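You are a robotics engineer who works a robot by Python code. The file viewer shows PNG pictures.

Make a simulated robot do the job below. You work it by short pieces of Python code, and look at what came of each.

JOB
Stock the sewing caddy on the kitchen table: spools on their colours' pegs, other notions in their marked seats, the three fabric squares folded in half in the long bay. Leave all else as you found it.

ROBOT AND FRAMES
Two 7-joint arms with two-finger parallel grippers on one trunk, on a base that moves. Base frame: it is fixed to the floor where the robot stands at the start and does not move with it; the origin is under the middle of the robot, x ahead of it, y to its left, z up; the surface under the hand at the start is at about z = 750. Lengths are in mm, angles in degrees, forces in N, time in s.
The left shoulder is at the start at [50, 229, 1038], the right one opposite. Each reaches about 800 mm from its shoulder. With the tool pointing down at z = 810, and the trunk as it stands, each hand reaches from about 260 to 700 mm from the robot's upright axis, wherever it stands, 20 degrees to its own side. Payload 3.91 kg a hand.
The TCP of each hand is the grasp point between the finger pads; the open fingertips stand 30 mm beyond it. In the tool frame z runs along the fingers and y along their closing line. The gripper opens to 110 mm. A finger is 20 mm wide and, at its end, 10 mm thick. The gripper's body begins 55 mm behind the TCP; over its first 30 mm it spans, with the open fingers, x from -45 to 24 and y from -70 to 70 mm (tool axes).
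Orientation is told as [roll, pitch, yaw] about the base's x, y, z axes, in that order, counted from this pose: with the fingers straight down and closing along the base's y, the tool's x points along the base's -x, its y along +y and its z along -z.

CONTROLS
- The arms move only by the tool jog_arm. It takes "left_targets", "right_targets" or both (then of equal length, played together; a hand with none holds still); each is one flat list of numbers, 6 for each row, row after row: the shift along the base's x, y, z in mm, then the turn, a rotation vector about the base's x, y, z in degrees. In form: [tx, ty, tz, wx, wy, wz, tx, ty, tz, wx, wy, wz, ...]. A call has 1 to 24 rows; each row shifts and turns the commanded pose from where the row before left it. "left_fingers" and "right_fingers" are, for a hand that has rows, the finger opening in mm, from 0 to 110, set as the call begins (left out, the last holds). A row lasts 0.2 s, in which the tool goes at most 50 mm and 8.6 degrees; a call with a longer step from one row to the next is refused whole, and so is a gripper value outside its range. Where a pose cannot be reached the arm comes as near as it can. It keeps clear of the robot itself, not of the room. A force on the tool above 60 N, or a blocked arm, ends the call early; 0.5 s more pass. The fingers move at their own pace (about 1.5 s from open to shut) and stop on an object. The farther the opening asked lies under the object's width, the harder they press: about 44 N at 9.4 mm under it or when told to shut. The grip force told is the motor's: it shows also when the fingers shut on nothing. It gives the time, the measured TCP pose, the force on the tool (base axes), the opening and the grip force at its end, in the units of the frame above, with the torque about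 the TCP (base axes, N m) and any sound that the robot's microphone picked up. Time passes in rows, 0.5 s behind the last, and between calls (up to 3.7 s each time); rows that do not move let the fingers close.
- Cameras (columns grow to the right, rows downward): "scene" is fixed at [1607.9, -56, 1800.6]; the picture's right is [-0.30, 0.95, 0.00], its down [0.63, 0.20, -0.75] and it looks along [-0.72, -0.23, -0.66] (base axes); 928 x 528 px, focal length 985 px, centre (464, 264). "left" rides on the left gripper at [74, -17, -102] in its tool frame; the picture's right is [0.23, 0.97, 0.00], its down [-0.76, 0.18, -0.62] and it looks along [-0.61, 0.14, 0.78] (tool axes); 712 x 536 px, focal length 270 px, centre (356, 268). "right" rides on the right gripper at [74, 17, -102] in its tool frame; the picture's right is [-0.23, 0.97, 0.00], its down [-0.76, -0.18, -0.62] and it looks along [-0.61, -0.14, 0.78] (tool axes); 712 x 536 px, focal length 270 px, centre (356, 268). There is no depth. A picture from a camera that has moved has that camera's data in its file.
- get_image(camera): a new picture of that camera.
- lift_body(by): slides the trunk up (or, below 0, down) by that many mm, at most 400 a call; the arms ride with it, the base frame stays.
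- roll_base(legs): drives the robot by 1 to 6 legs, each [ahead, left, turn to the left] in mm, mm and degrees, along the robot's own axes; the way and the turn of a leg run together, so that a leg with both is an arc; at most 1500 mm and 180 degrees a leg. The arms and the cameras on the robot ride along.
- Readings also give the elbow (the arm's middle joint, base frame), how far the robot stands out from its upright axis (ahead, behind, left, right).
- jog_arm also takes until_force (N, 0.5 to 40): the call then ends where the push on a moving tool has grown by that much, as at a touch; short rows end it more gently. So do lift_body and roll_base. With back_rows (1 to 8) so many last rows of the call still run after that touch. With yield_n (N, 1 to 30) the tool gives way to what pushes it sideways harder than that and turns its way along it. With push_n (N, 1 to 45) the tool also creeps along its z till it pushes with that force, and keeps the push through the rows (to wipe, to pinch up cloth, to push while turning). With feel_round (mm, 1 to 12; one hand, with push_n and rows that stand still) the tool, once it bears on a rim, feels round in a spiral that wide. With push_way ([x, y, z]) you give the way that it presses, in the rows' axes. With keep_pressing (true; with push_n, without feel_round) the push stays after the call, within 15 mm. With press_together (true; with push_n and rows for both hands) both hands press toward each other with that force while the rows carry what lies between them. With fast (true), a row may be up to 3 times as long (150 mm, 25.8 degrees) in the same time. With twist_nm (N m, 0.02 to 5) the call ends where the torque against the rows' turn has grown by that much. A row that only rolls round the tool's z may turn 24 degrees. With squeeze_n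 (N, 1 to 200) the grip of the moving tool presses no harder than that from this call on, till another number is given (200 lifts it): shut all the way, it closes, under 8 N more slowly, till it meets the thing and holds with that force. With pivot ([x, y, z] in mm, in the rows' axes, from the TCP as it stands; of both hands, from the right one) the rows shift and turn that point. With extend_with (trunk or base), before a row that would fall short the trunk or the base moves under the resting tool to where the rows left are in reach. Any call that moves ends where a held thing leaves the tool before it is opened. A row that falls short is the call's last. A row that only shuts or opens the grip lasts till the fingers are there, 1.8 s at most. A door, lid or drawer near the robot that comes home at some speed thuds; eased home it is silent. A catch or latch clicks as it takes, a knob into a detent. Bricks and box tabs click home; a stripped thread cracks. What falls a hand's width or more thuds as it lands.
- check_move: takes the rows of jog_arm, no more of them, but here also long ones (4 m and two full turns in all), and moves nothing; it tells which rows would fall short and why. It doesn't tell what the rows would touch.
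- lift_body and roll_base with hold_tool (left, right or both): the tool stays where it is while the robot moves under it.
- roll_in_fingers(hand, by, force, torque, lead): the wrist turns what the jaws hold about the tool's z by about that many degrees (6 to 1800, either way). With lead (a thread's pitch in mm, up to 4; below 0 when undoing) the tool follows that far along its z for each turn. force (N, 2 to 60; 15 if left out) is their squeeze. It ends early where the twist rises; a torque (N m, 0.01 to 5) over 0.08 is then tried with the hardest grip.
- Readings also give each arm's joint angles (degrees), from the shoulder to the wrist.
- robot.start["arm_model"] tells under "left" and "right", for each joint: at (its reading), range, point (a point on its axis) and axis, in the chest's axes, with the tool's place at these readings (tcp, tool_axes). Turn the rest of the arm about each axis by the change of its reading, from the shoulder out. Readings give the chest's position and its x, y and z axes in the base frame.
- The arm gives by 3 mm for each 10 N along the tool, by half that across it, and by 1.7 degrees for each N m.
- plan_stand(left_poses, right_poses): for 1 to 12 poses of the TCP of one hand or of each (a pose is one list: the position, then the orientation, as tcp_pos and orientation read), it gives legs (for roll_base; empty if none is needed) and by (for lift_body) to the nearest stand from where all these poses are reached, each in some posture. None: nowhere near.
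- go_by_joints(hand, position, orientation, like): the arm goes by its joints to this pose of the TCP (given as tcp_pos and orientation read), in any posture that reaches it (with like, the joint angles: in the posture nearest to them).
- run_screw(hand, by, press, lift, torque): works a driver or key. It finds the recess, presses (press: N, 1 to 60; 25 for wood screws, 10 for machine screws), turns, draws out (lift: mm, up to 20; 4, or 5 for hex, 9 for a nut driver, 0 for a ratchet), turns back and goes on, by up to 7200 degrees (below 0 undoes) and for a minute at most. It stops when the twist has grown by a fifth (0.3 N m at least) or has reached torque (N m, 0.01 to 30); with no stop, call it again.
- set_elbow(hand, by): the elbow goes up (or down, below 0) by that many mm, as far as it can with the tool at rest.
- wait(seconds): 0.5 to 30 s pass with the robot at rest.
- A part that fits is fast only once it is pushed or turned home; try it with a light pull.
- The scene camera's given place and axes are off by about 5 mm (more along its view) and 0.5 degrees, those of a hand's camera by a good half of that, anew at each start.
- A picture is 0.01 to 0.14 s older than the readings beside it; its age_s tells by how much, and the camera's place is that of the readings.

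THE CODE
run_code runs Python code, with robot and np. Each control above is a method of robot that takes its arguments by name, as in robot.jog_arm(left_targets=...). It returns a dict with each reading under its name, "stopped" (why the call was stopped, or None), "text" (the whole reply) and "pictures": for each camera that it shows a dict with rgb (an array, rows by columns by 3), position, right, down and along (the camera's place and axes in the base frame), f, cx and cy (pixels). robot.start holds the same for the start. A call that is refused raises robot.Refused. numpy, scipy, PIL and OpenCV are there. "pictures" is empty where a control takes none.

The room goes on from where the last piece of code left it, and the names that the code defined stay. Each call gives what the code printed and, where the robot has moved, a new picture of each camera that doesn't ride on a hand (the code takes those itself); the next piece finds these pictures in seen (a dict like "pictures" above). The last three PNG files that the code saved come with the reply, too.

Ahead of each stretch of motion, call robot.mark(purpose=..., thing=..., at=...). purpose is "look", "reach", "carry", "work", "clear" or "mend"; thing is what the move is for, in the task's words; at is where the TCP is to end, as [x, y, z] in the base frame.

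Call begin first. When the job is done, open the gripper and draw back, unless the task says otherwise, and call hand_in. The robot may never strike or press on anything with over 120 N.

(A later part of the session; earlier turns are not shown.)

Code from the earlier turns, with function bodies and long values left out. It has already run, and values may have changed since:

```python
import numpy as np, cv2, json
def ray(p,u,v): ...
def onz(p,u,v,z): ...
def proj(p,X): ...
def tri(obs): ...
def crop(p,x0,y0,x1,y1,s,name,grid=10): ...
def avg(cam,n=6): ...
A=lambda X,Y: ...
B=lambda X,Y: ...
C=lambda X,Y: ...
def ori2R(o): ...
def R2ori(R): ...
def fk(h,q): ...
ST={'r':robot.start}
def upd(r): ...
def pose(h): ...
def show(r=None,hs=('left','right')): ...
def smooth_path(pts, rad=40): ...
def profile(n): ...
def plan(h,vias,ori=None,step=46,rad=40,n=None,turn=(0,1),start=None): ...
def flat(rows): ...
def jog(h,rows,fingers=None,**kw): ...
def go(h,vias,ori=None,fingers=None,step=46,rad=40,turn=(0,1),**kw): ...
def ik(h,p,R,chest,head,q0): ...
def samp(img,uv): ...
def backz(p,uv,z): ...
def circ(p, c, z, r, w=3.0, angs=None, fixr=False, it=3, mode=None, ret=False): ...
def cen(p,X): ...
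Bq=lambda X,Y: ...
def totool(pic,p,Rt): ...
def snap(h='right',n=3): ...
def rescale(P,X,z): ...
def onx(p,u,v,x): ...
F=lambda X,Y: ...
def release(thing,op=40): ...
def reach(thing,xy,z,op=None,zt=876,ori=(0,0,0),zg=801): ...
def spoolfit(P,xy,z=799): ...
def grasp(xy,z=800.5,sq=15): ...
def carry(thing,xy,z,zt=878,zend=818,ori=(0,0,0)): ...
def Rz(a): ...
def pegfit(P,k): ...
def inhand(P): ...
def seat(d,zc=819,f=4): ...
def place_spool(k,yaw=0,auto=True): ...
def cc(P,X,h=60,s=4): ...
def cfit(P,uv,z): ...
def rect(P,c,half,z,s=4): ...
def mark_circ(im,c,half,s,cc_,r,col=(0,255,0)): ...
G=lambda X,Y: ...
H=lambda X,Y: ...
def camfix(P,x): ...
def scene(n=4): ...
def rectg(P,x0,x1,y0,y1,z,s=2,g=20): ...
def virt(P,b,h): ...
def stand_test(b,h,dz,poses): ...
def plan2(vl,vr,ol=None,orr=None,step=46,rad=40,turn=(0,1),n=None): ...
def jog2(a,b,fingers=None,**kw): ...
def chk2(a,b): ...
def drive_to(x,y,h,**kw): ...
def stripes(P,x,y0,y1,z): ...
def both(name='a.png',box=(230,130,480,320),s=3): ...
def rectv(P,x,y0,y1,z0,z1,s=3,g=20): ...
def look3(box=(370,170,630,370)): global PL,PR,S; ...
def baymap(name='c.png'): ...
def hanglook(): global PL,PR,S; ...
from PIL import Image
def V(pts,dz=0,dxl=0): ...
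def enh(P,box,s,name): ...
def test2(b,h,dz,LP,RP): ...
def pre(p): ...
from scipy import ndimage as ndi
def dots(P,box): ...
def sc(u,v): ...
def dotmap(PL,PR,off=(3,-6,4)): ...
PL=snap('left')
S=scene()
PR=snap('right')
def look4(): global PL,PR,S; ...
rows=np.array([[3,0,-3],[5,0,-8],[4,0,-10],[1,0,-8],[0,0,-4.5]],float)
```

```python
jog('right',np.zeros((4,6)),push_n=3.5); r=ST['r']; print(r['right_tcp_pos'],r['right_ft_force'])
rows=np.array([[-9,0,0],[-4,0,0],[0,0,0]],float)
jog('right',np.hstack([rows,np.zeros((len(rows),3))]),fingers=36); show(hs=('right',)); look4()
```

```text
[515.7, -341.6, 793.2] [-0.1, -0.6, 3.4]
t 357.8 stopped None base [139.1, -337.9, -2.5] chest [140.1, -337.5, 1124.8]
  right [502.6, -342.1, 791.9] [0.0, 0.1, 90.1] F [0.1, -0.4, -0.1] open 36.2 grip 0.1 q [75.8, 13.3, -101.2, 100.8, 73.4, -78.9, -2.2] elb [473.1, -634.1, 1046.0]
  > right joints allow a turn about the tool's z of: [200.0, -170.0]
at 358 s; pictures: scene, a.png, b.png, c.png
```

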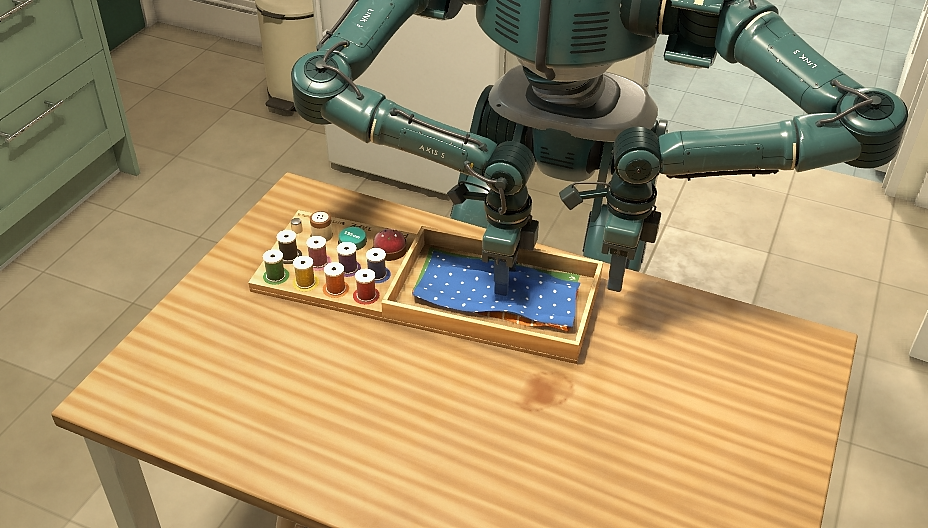

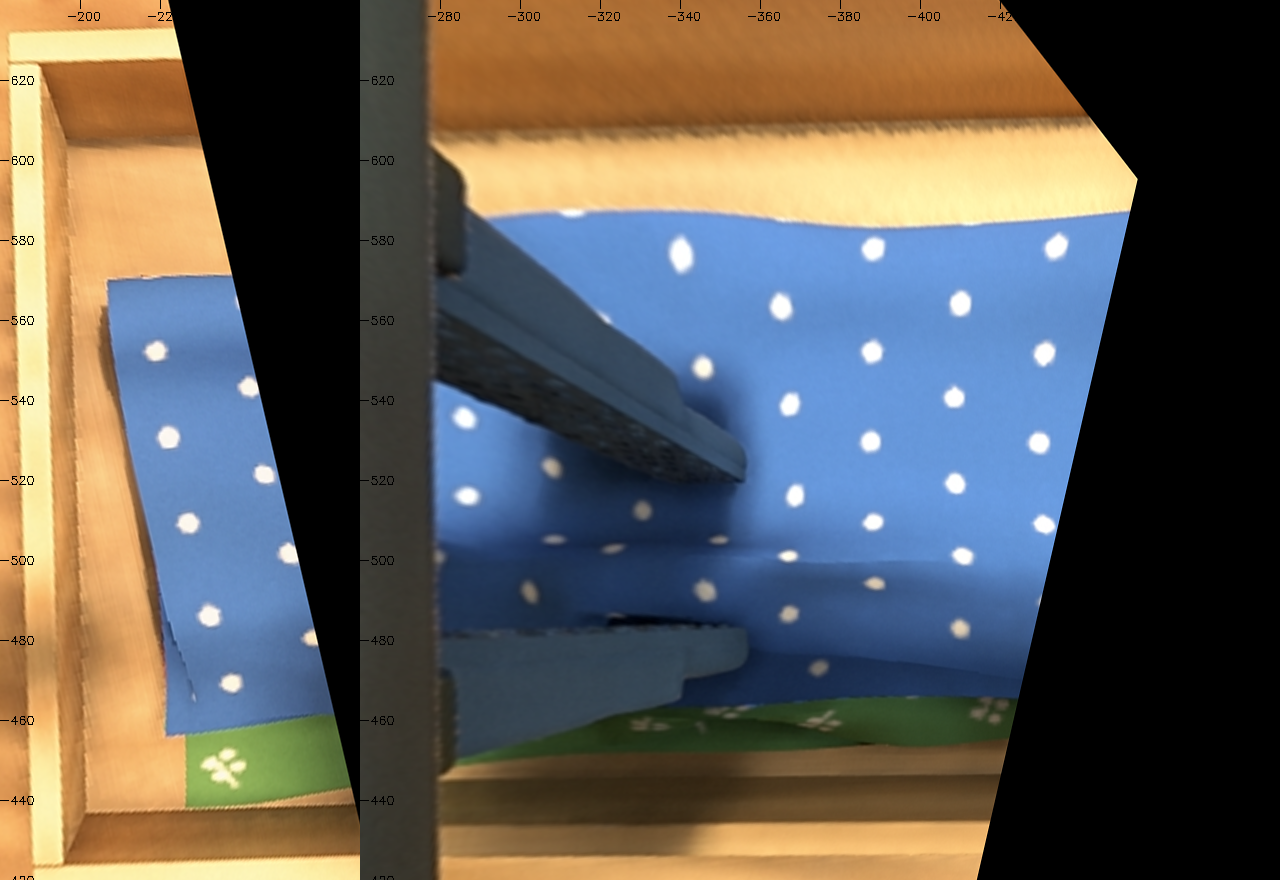

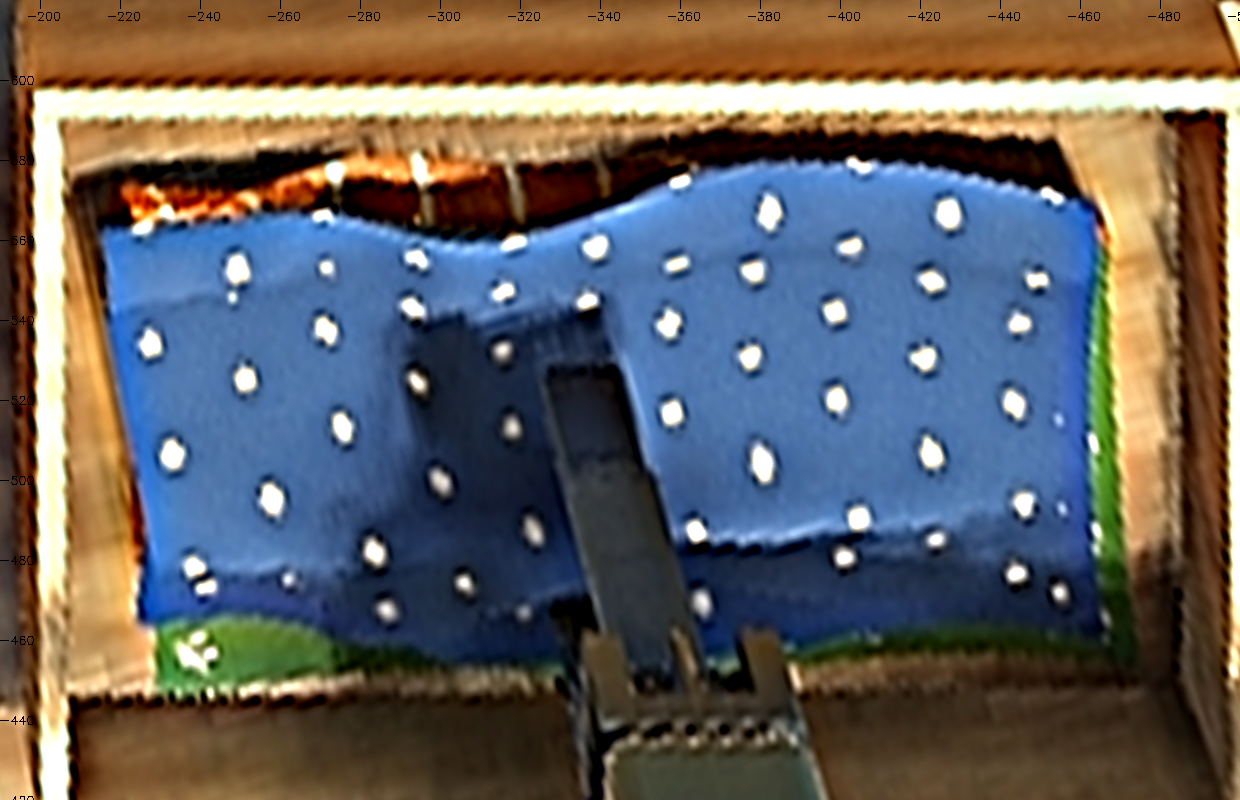

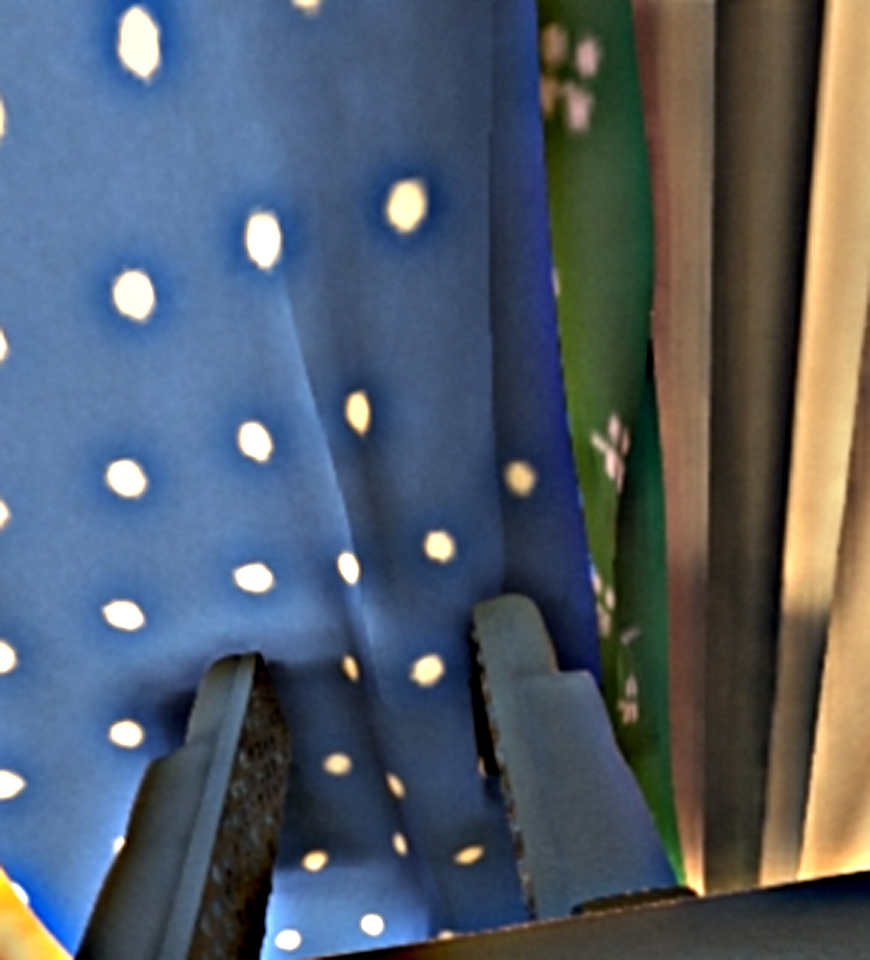

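```python
robot.mark(purpose='clear',thing='blue fabric square',at=[503,-342,842])
rows=np.array([[0,0,5],[0,0,14],[0,0,19],[0,0,12]],float)
jog('right',np.hstack([rows,np.zeros((len(rows),3))])); show(hs=('right',)); look4()
```

```text
t 359.1 stopped None base [139.1, -337.9, -2.5] chest [140.1, -337.4, 1124.8]
  right [502.3, -341.6, 842.4] [0.0, 0.0, 90.1] F [-0.3, -0.7, -0.1] open 36.2 grip 0.1 q [80.1, 14.2, -96.8, 104.6, 78.3, -83.6, -1.1] elb [477.0, -639.0, 1069.9]
  > right joints allow a turn about the tool's z of: [190.0, -170.0]
at 359 s; pictures: scene, a.png, b.png, c.png
```

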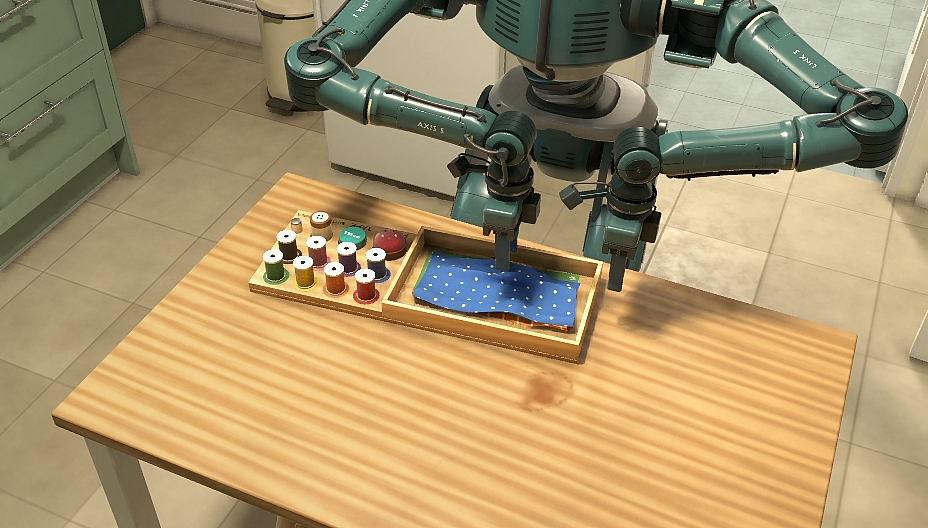

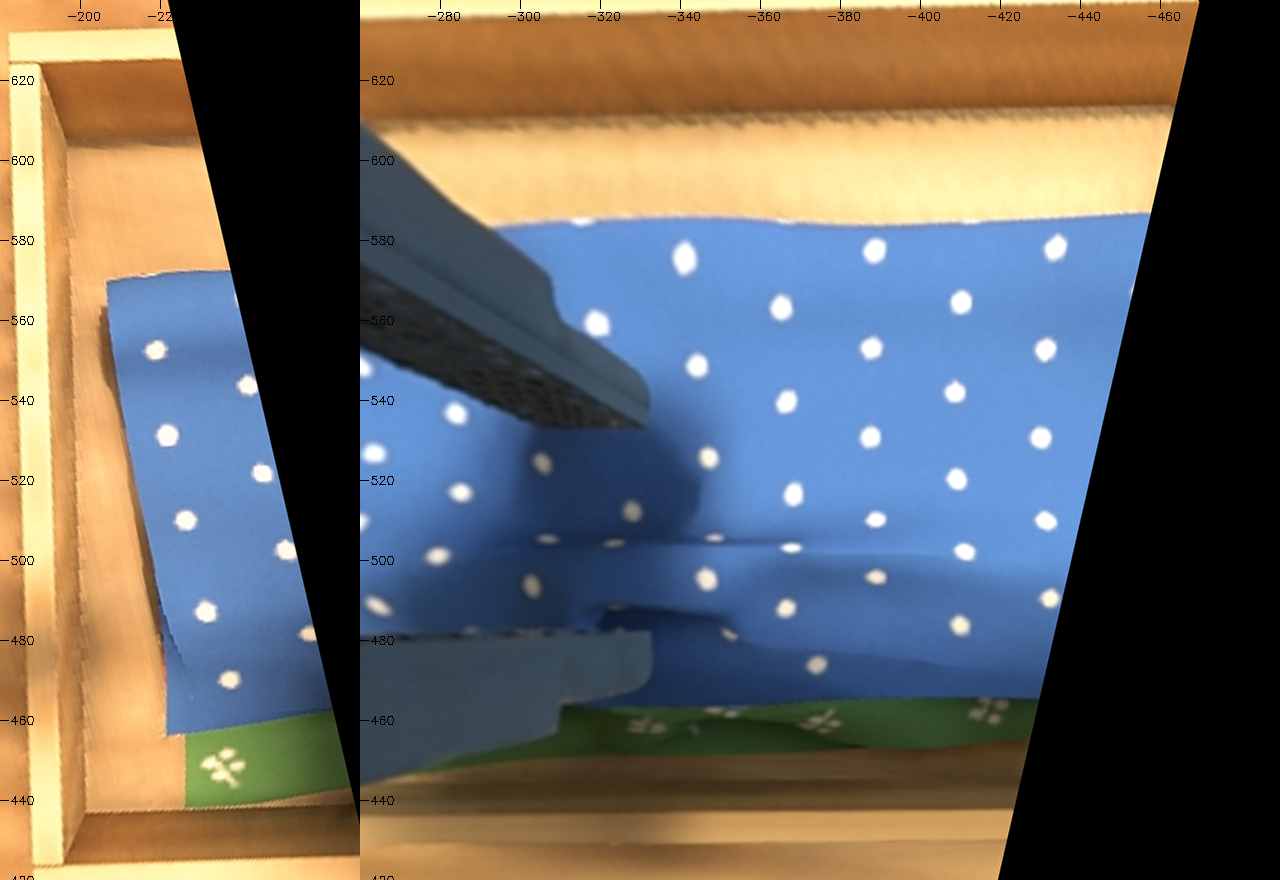

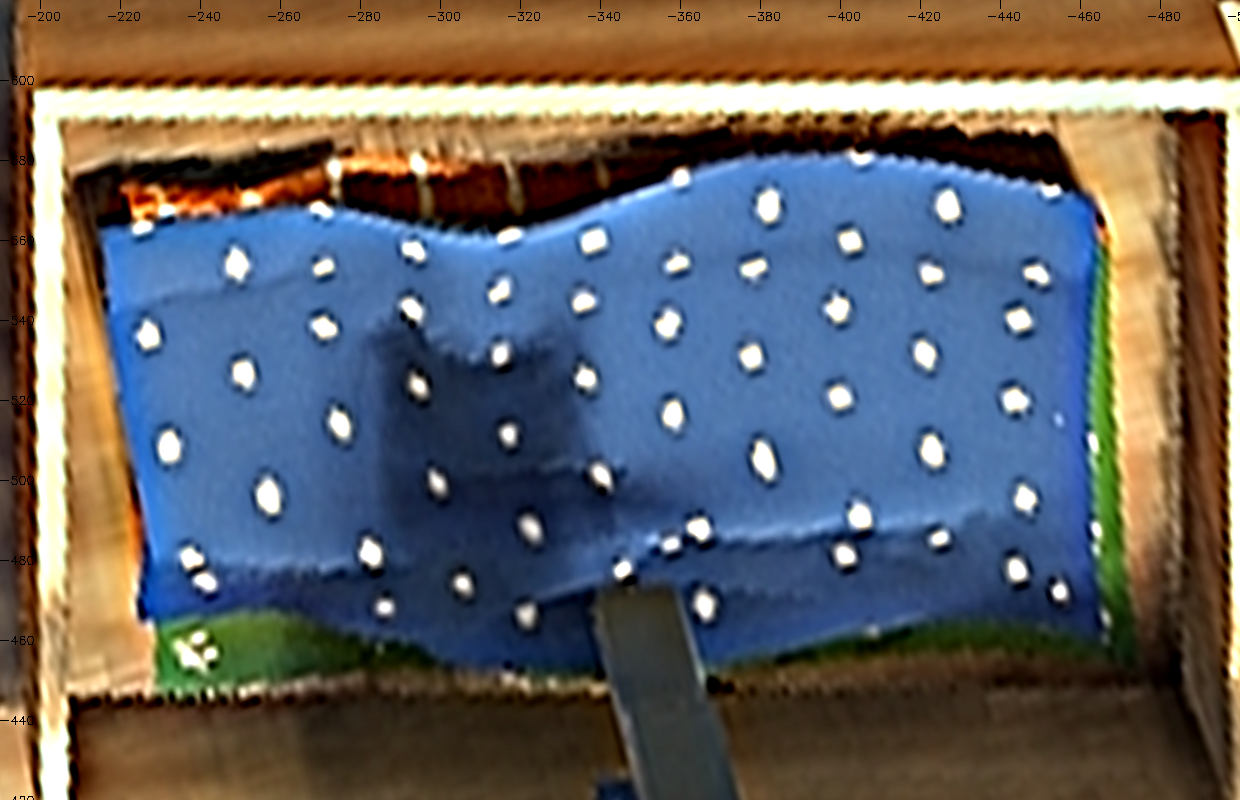

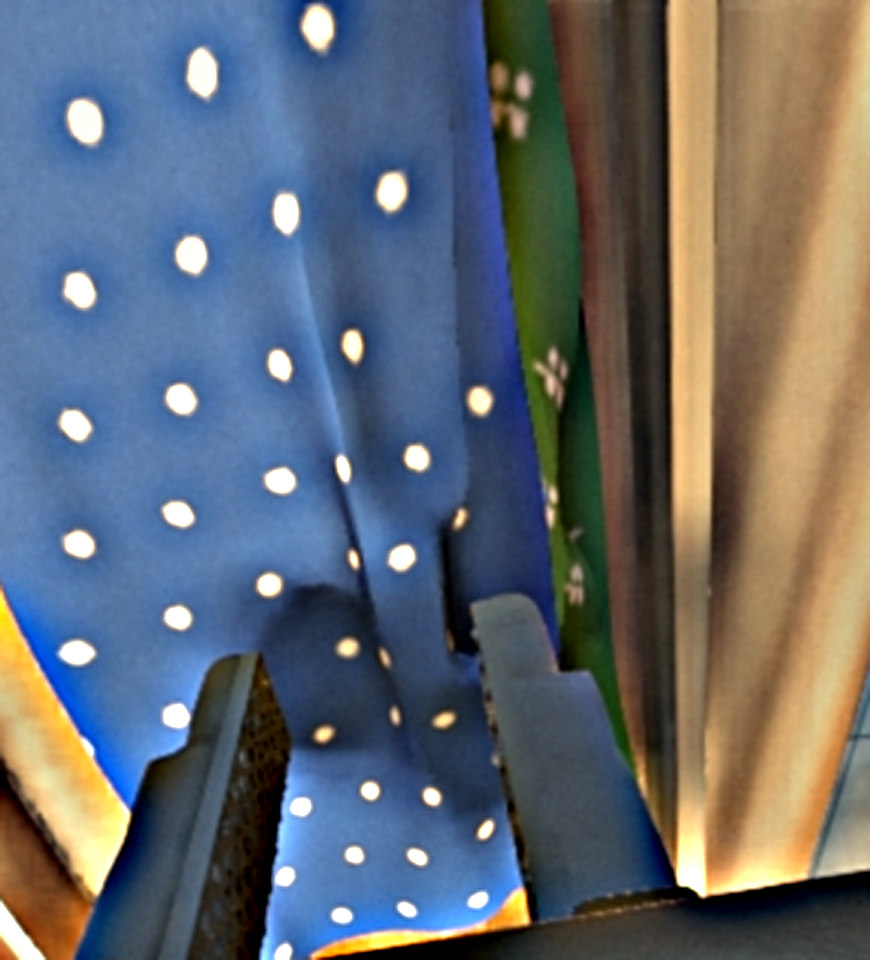

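```python
vl=[[480,-160,890],[430,-170,980]]; vr=[[495,-355,895],[430,-470,984]]
a,b=plan2(vl,vr,None,None,step=40,rad=30)
print(len(a),chk2(a,b))
robot.mark(purpose='clear',thing='sewing caddy',at=vr[-1])
jog2(a,b,fingers=90); show()
upd(robot.wait(seconds=2))
PL=snap('left'); PR=snap('right'); S=scene()
crop(S,235,190,625,375,4,'a.png',0)
im=rectg(PR,420,640,-520,-190,772,4).astype(np.float32); bl=cv2.GaussianBlur(im,(0,0),25)
Image.fromarray(np.clip((im-bl*0.5)*1.7+10,0,255).astype(np.uint8)).save('b.png')
Image.fromarray(np.hstack([PL['rgb'][:400],PR['rgb'][:400]])).save('c.png')
```

```text
8 every row is in reach
t 361.2 stopped None base [139.1, -337.8, -2.5] chest [140.2, -337.5, 1125.8]
  left [430.1, -169.2, 980.2] [0.0, 0.1, 89.9] F [0.4, 0.2, 0.3] open 90.0 grip 0.0 q [95.7, 56.8, -84.6, 141.2, -80.1, 93.9, -2.6] elb [397.0, 128.8, 1146.2]
  right [430.0, -469.8, 983.9] [-0.2, -0.2, 90.1] F [-0.1, -0.4, -0.3] open 90.0 grip 0.0 q [93.6, 41.4, -82.5, 134.5, 98.8, -94.9, 1.0] elb [415.9, -770.0, 1144.0]
  > left joints allow a turn about the tool's z of: [170.0, -170.0]
  > right joints allow a turn about the tool's z of: [170.0, -170.0]
at 363 s; pictures: scene, a.png, b.png, c.png
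```

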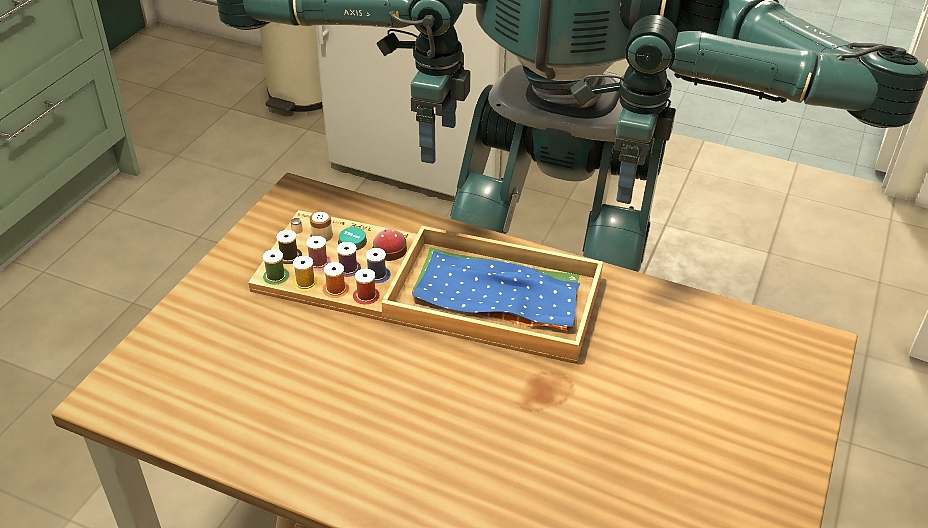

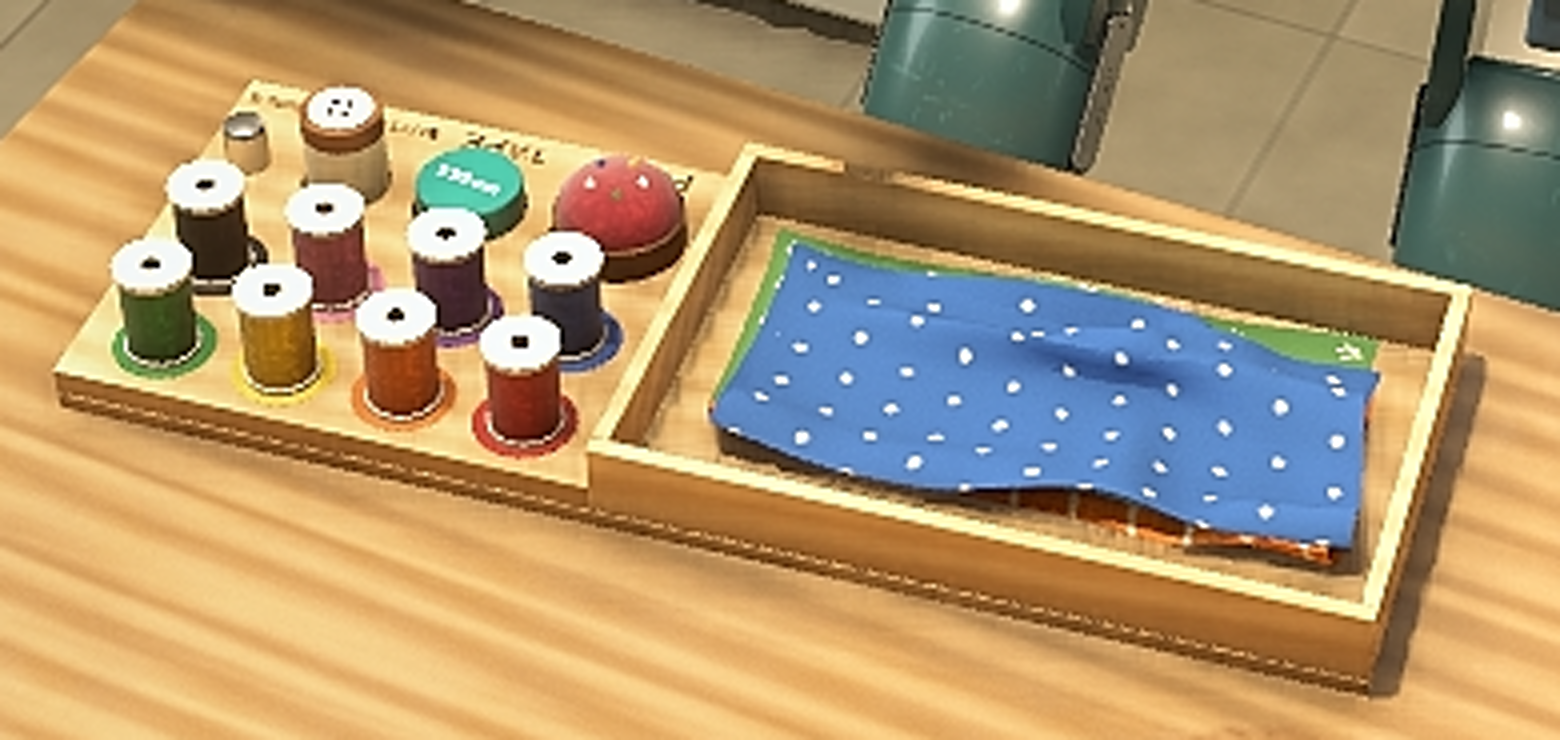

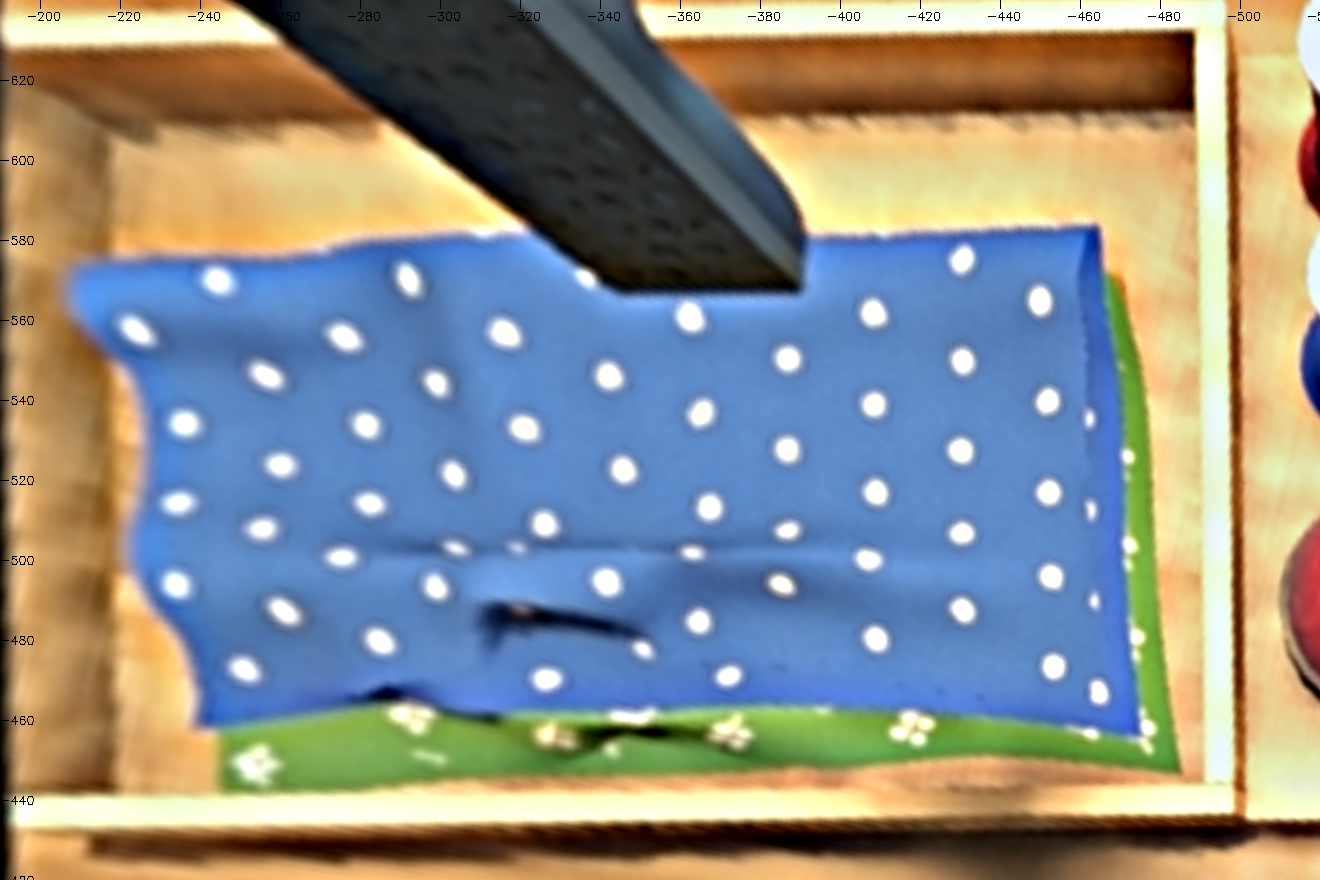

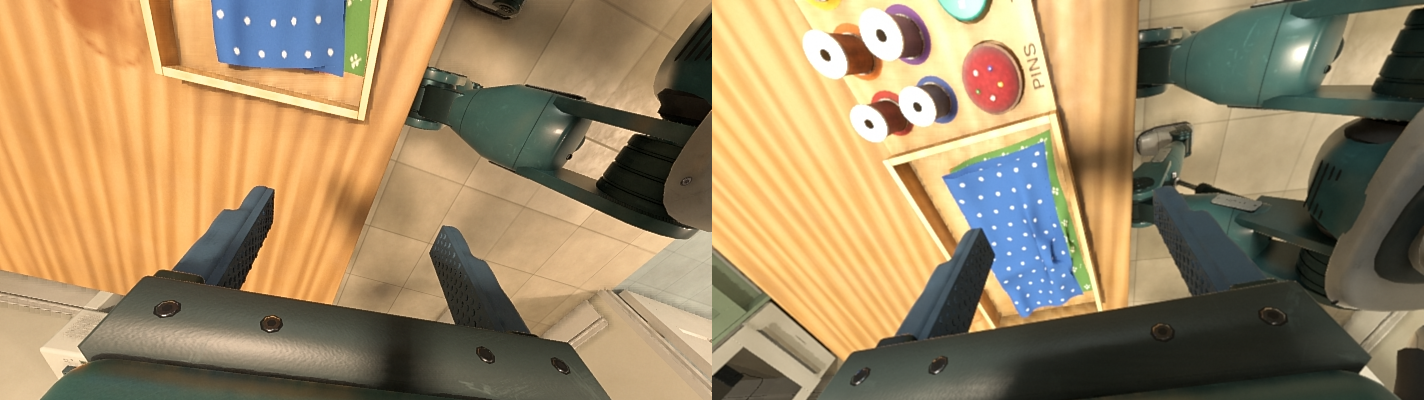

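```python
def dots2(P,box,amin=2,amax=400,thr=150):
    im=P['rgb'].astype(int); m=(im.min(2)>thr)&(im[...,2]>=im[...,0]-45)
    x0,y0,x1,y1=box; mm=np.zeros_like(m); mm[y0:y1,x0:x1]=m[y0:y1,x0:x1]
    lab,n=ndi.label(mm); out=[]; blue=(im[...,2]>im[...,0]+30)
    for i in range(1,n+1):
        k=lab==i
        if amin<=k.sum()<=amax:
            ring=ndi.binary_dilation(k,iterations=3)&~ndi.binary_dilation(k,iterations=1)
            if blue[ring].mean()>0.55: yy,xx=np.nonzero(k); out.append((xx.mean()+0.5,yy.mean()+0.5))
    return np.array(out)
dS=dots2(S,(410,245,585,335),1,60,160); dR=dots2(PR,(225,130,380,325),2,100)
out=[]
for u in dR:
    best=None
    for v in dS:
        X,res=tri([(PR,*u),(S,*v)])
        if 762<X[2]<810 and (best is None or max(res)<best[1]): best=(X,max(res))
    if best and best[1]<2.5: out.append(np.r_[best[0],best[1]])
out=np.array(out); print(len(dS),len(dR),len(out)); print(np.round(out[np.argsort(-out[:,2])][:14],1)); print('median z',np.median(out[:,2]))
Image.fromarray(np.hstack([robot.start['pictures']['scene']['rgb'],S['rgb']])).save('a.png')
enh(PL,(200,0,390,110),7,'b.png')
```

```text
56 58 43
[[ 522.2 -388.   809.9    1.2]
 [ 520.2 -274.5  808.8    1.8]
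 [ 511.6 -296.   808.6    2.2]
 [ 503.3 -312.6  806.6    1.3]
 [ 499.3 -280.5  800.2    0.3]
 [ 518.  -397.8  796.2    1.2]
 [ 557.5 -310.3  795.9    1.1]
 [ 514.  -359.2  795.3    1.1]
 [ 519.2 -438.3  794.3    0. ]
 [ 560.4 -265.8  794.3    1. ]
 [ 513.  -318.4  794.     1.4]
 [ 563.4 -437.6  793.9    1.1]
 [ 509.3 -417.7  793.5    0.5]
 [ 502.3 -340.8  793.5    0.4]]
median z 792.0336375159832
at 363 s; pictures: a.png, b.png
```

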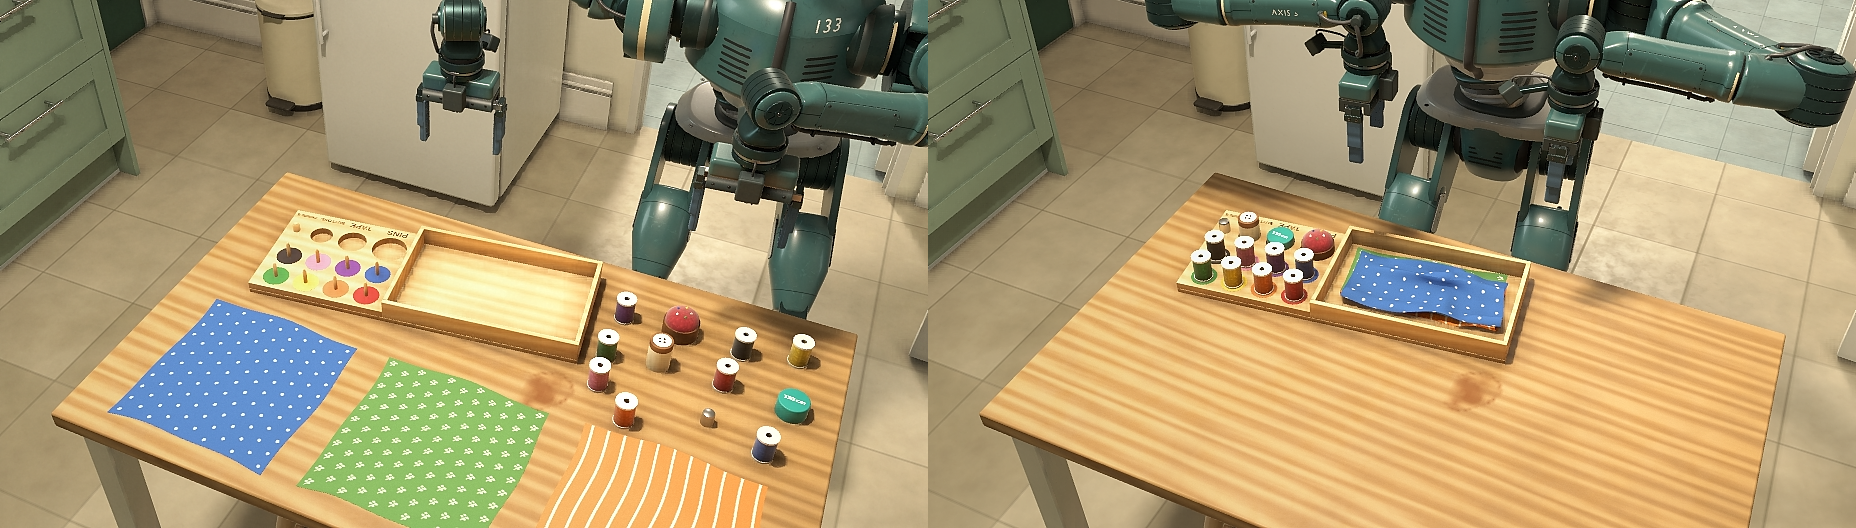

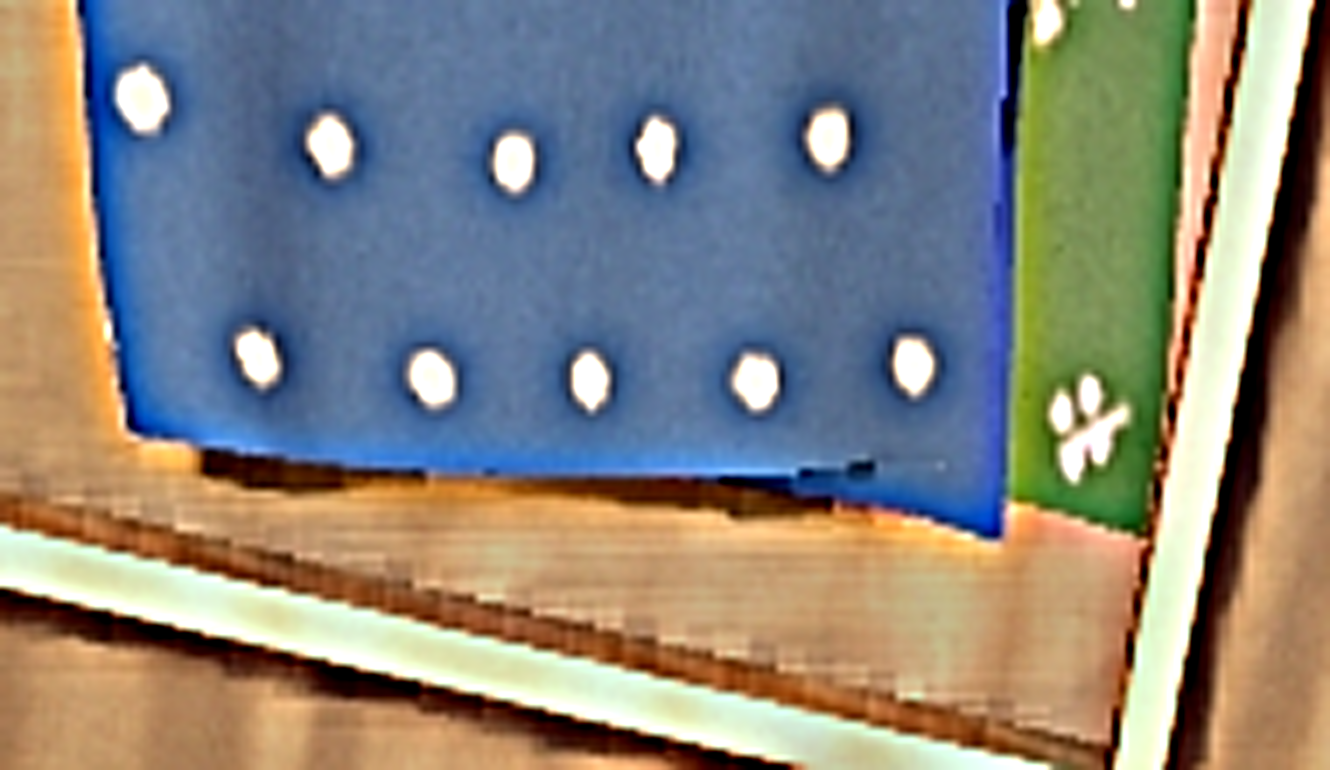

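```python
mS=np.array([onz(S,*v,776) for v in dS]); mR=np.array([onz(PR,*u,776) for u in dR])
img=np.full((800,1240,3),255,np.uint8)
f=lambda p:(int((-190-p[1])*4),int((620-p[0])*4))
for i,p in enumerate(mS): cv2.circle(img,f(p),4,(255,0,0),-1); cv2.putText(img,str(i),(f(p)[0]+5,f(p)[1]+12),0,0.45,(255,0,0),1)
for i,p in enumerate(mR): cv2.circle(img,f(p),4,(0,0,255),-1); cv2.putText(img,str(i),(f(p)[0]-22,f(p)[1]-4),0,0.45,(0,0,255),1)
Image.fromarray(img).save('a.png')
out=[]
for u in dR:
    c=[]
    for v in dS:
        X,res=tri([(PR,*u),(S,*v)])
        if 764<X[2]<800 and max(res)<3: c.append((round(X[2],1),round(max(res),1),round(X[0]),round(X[1])))
    out.append(sorted(c))
for i,c in enumerate(out): print(i,[tuple(float(x) for x in k) for k in c])
```

```text
0 []
1 []
2 [(773.7, 0.4, 473.0, -454.0)]
3 []
4 []
5 []
6 []
7 [(764.7, 1.3, 543.0, -451.0)]
8 [(768.7, 2.9, 568.0, -452.0)]
9 []
10 [(792.3, 0.7, 500.0, -437.0), (799.3, 2.9, 500.0, -443.0)]
11 [(794.3, 0.0, 519.0, -438.0)]
12 [(791.4, 0.7, 541.0, -437.0)]
13 [(793.9, 1.1, 563.0, -438.0)]
14 [(764.6, 0.7, 482.0, -407.0)]
15 []
16 [(766.7, 2.7, 517.0, -404.0), (793.5, 0.5, 509.0, -418.0)]
17 [(792.7, 0.8, 530.0, -417.0)]
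18 [(771.4, 2.9, 561.0, -405.0), (791.1, 1.0, 552.0, -415.0)]
19 [(764.3, 1.0, 496.0, -383.0)]
20 [(771.1, 2.9, 506.0, -384.0), (790.0, 0.4, 502.0, -396.0)]
21 [(767.3, 3.0, 528.0, -382.0), (796.2, 1.2, 518.0, -398.0)]
22 [(770.4, 2.8, 470.0, -368.0)]
23 [(767.7, 2.9, 551.0, -382.0), (790.7, 1.1, 542.0, -395.0)]
24 [(770.5, 0.9, 485.0, -365.0)]
25 [(767.3, 2.9, 514.0, -362.0)]
26 []
27 [(768.1, 2.8, 537.0, -360.0), (792.6, 1.2, 528.0, -376.0)]
28 [(769.6, 1.5, 477.0, -348.0)]
29 [(791.2, 0.8, 551.0, -373.0)]
30 [(767.9, 1.2, 496.0, -340.0), (781.6, 2.5, 491.0, -345.0), (793.4, 2.7, 490.0, -358.0)]
31 [(767.5, 2.9, 523.0, -340.0), (795.3, 1.1, 514.0, -359.0)]
32 [(772.0, 2.9, 469.0, -324.0)]
33 [(764.0, 2.0, 550.0, -339.0), (770.5, 2.9, 546.0, -338.0), (791.3, 0.9, 538.0, -354.0)]
34 [(767.6, 2.8, 509.0, -320.0), (793.5, 0.4, 502.0, -341.0)]
35 [(777.5, 1.6, 567.0, -338.0), (792.9, 0.8, 560.0, -351.0)]
36 [(770.5, 2.6, 532.0, -317.0), (792.6, 0.7, 525.0, -335.0)]
37 [(770.4, 1.9, 558.0, -317.0), (776.1, 2.8, 554.0, -316.0), (793.0, 0.1, 547.0, -331.0)]
38 [(771.9, 2.9, 502.0, -301.0), (785.7, 2.7, 500.0, -318.0)]
39 [(770.0, 1.7, 495.0, -299.0), (783.8, 2.9, 489.0, -305.0), (793.2, 0.9, 489.0, -316.0)]
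40 [(767.8, 2.7, 522.0, -297.0), (781.6, 2.8, 519.0, -313.0), (794.0, 1.4, 513.0, -318.0)]
41 [(770.2, 2.8, 543.0, -295.0), (782.8, 2.8, 540.0, -311.0), (792.4, 1.5, 535.0, -314.0)]
42 [(770.1, 0.0, 480.0, -284.0), (777.7, 2.8, 477.0, -287.0)]
43 [(769.3, 2.8, 514.0, -277.0), (784.8, 2.1, 511.0, -295.0), (797.9, 2.5, 505.0, -301.0)]
44 [(777.9, 2.8, 566.0, -294.0), (789.0, 2.8, 562.0, -309.0), (795.9, 1.1, 558.0, -310.0)]
45 [(766.4, 2.7, 535.0, -274.0), (781.1, 2.0, 531.0, -291.0), (793.5, 2.6, 525.0, -296.0)]
46 [(783.2, 2.5, 497.0, -282.0)]
47 [(771.6, 2.6, 555.0, -273.0), (783.3, 2.7, 552.0, -289.0), (792.0, 1.8, 546.0, -291.0)]
48 [(766.5, 1.2, 489.0, -257.0)]
49 [(767.2, 2.5, 472.0, -244.0)]
50 [(767.2, 2.5, 524.0, -253.0), (781.3, 2.4, 521.0, -272.0)]
51 [(777.9, 2.6, 505.0, -258.0), (793.2, 2.5, 503.0, -277.0)]
52 [(766.0, 0.4, 548.0, -251.0), (791.8, 2.1, 537.0, -272.0)]
53 [(779.0, 2.5, 491.0, -238.0), (782.6, 3.0, 490.0, -241.0)]
54 [(773.7, 2.4, 513.0, -234.0), (787.5, 2.4, 510.0, -253.0)]
55 [(781.2, 2.5, 566.0, -249.0), (794.3, 1.0, 560.0, -266.0)]
56 [(767.8, 2.5, 534.0, -229.0)]
57 [(793.1, 1.0, 548.0, -247.0)]
at 363 s; pictures: a.png
```

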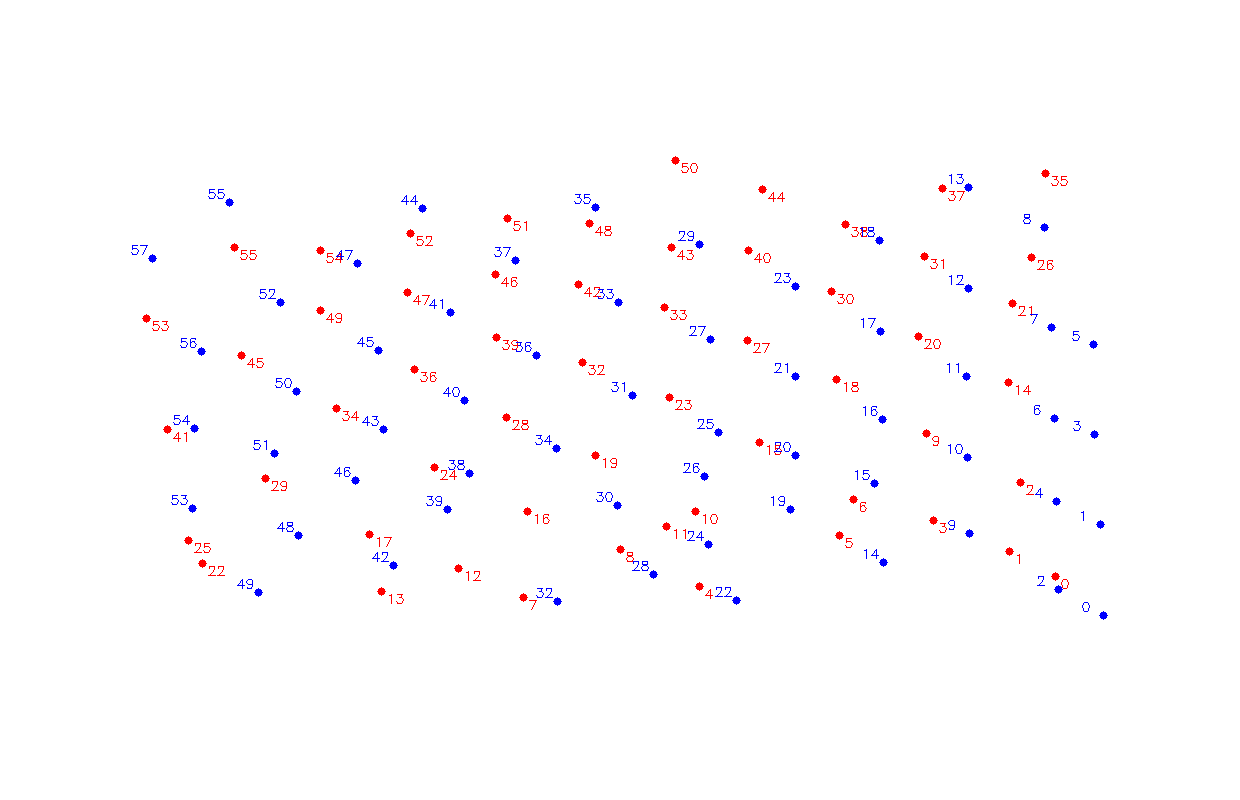

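Request:
hand_in()

```text
Handed in.
```

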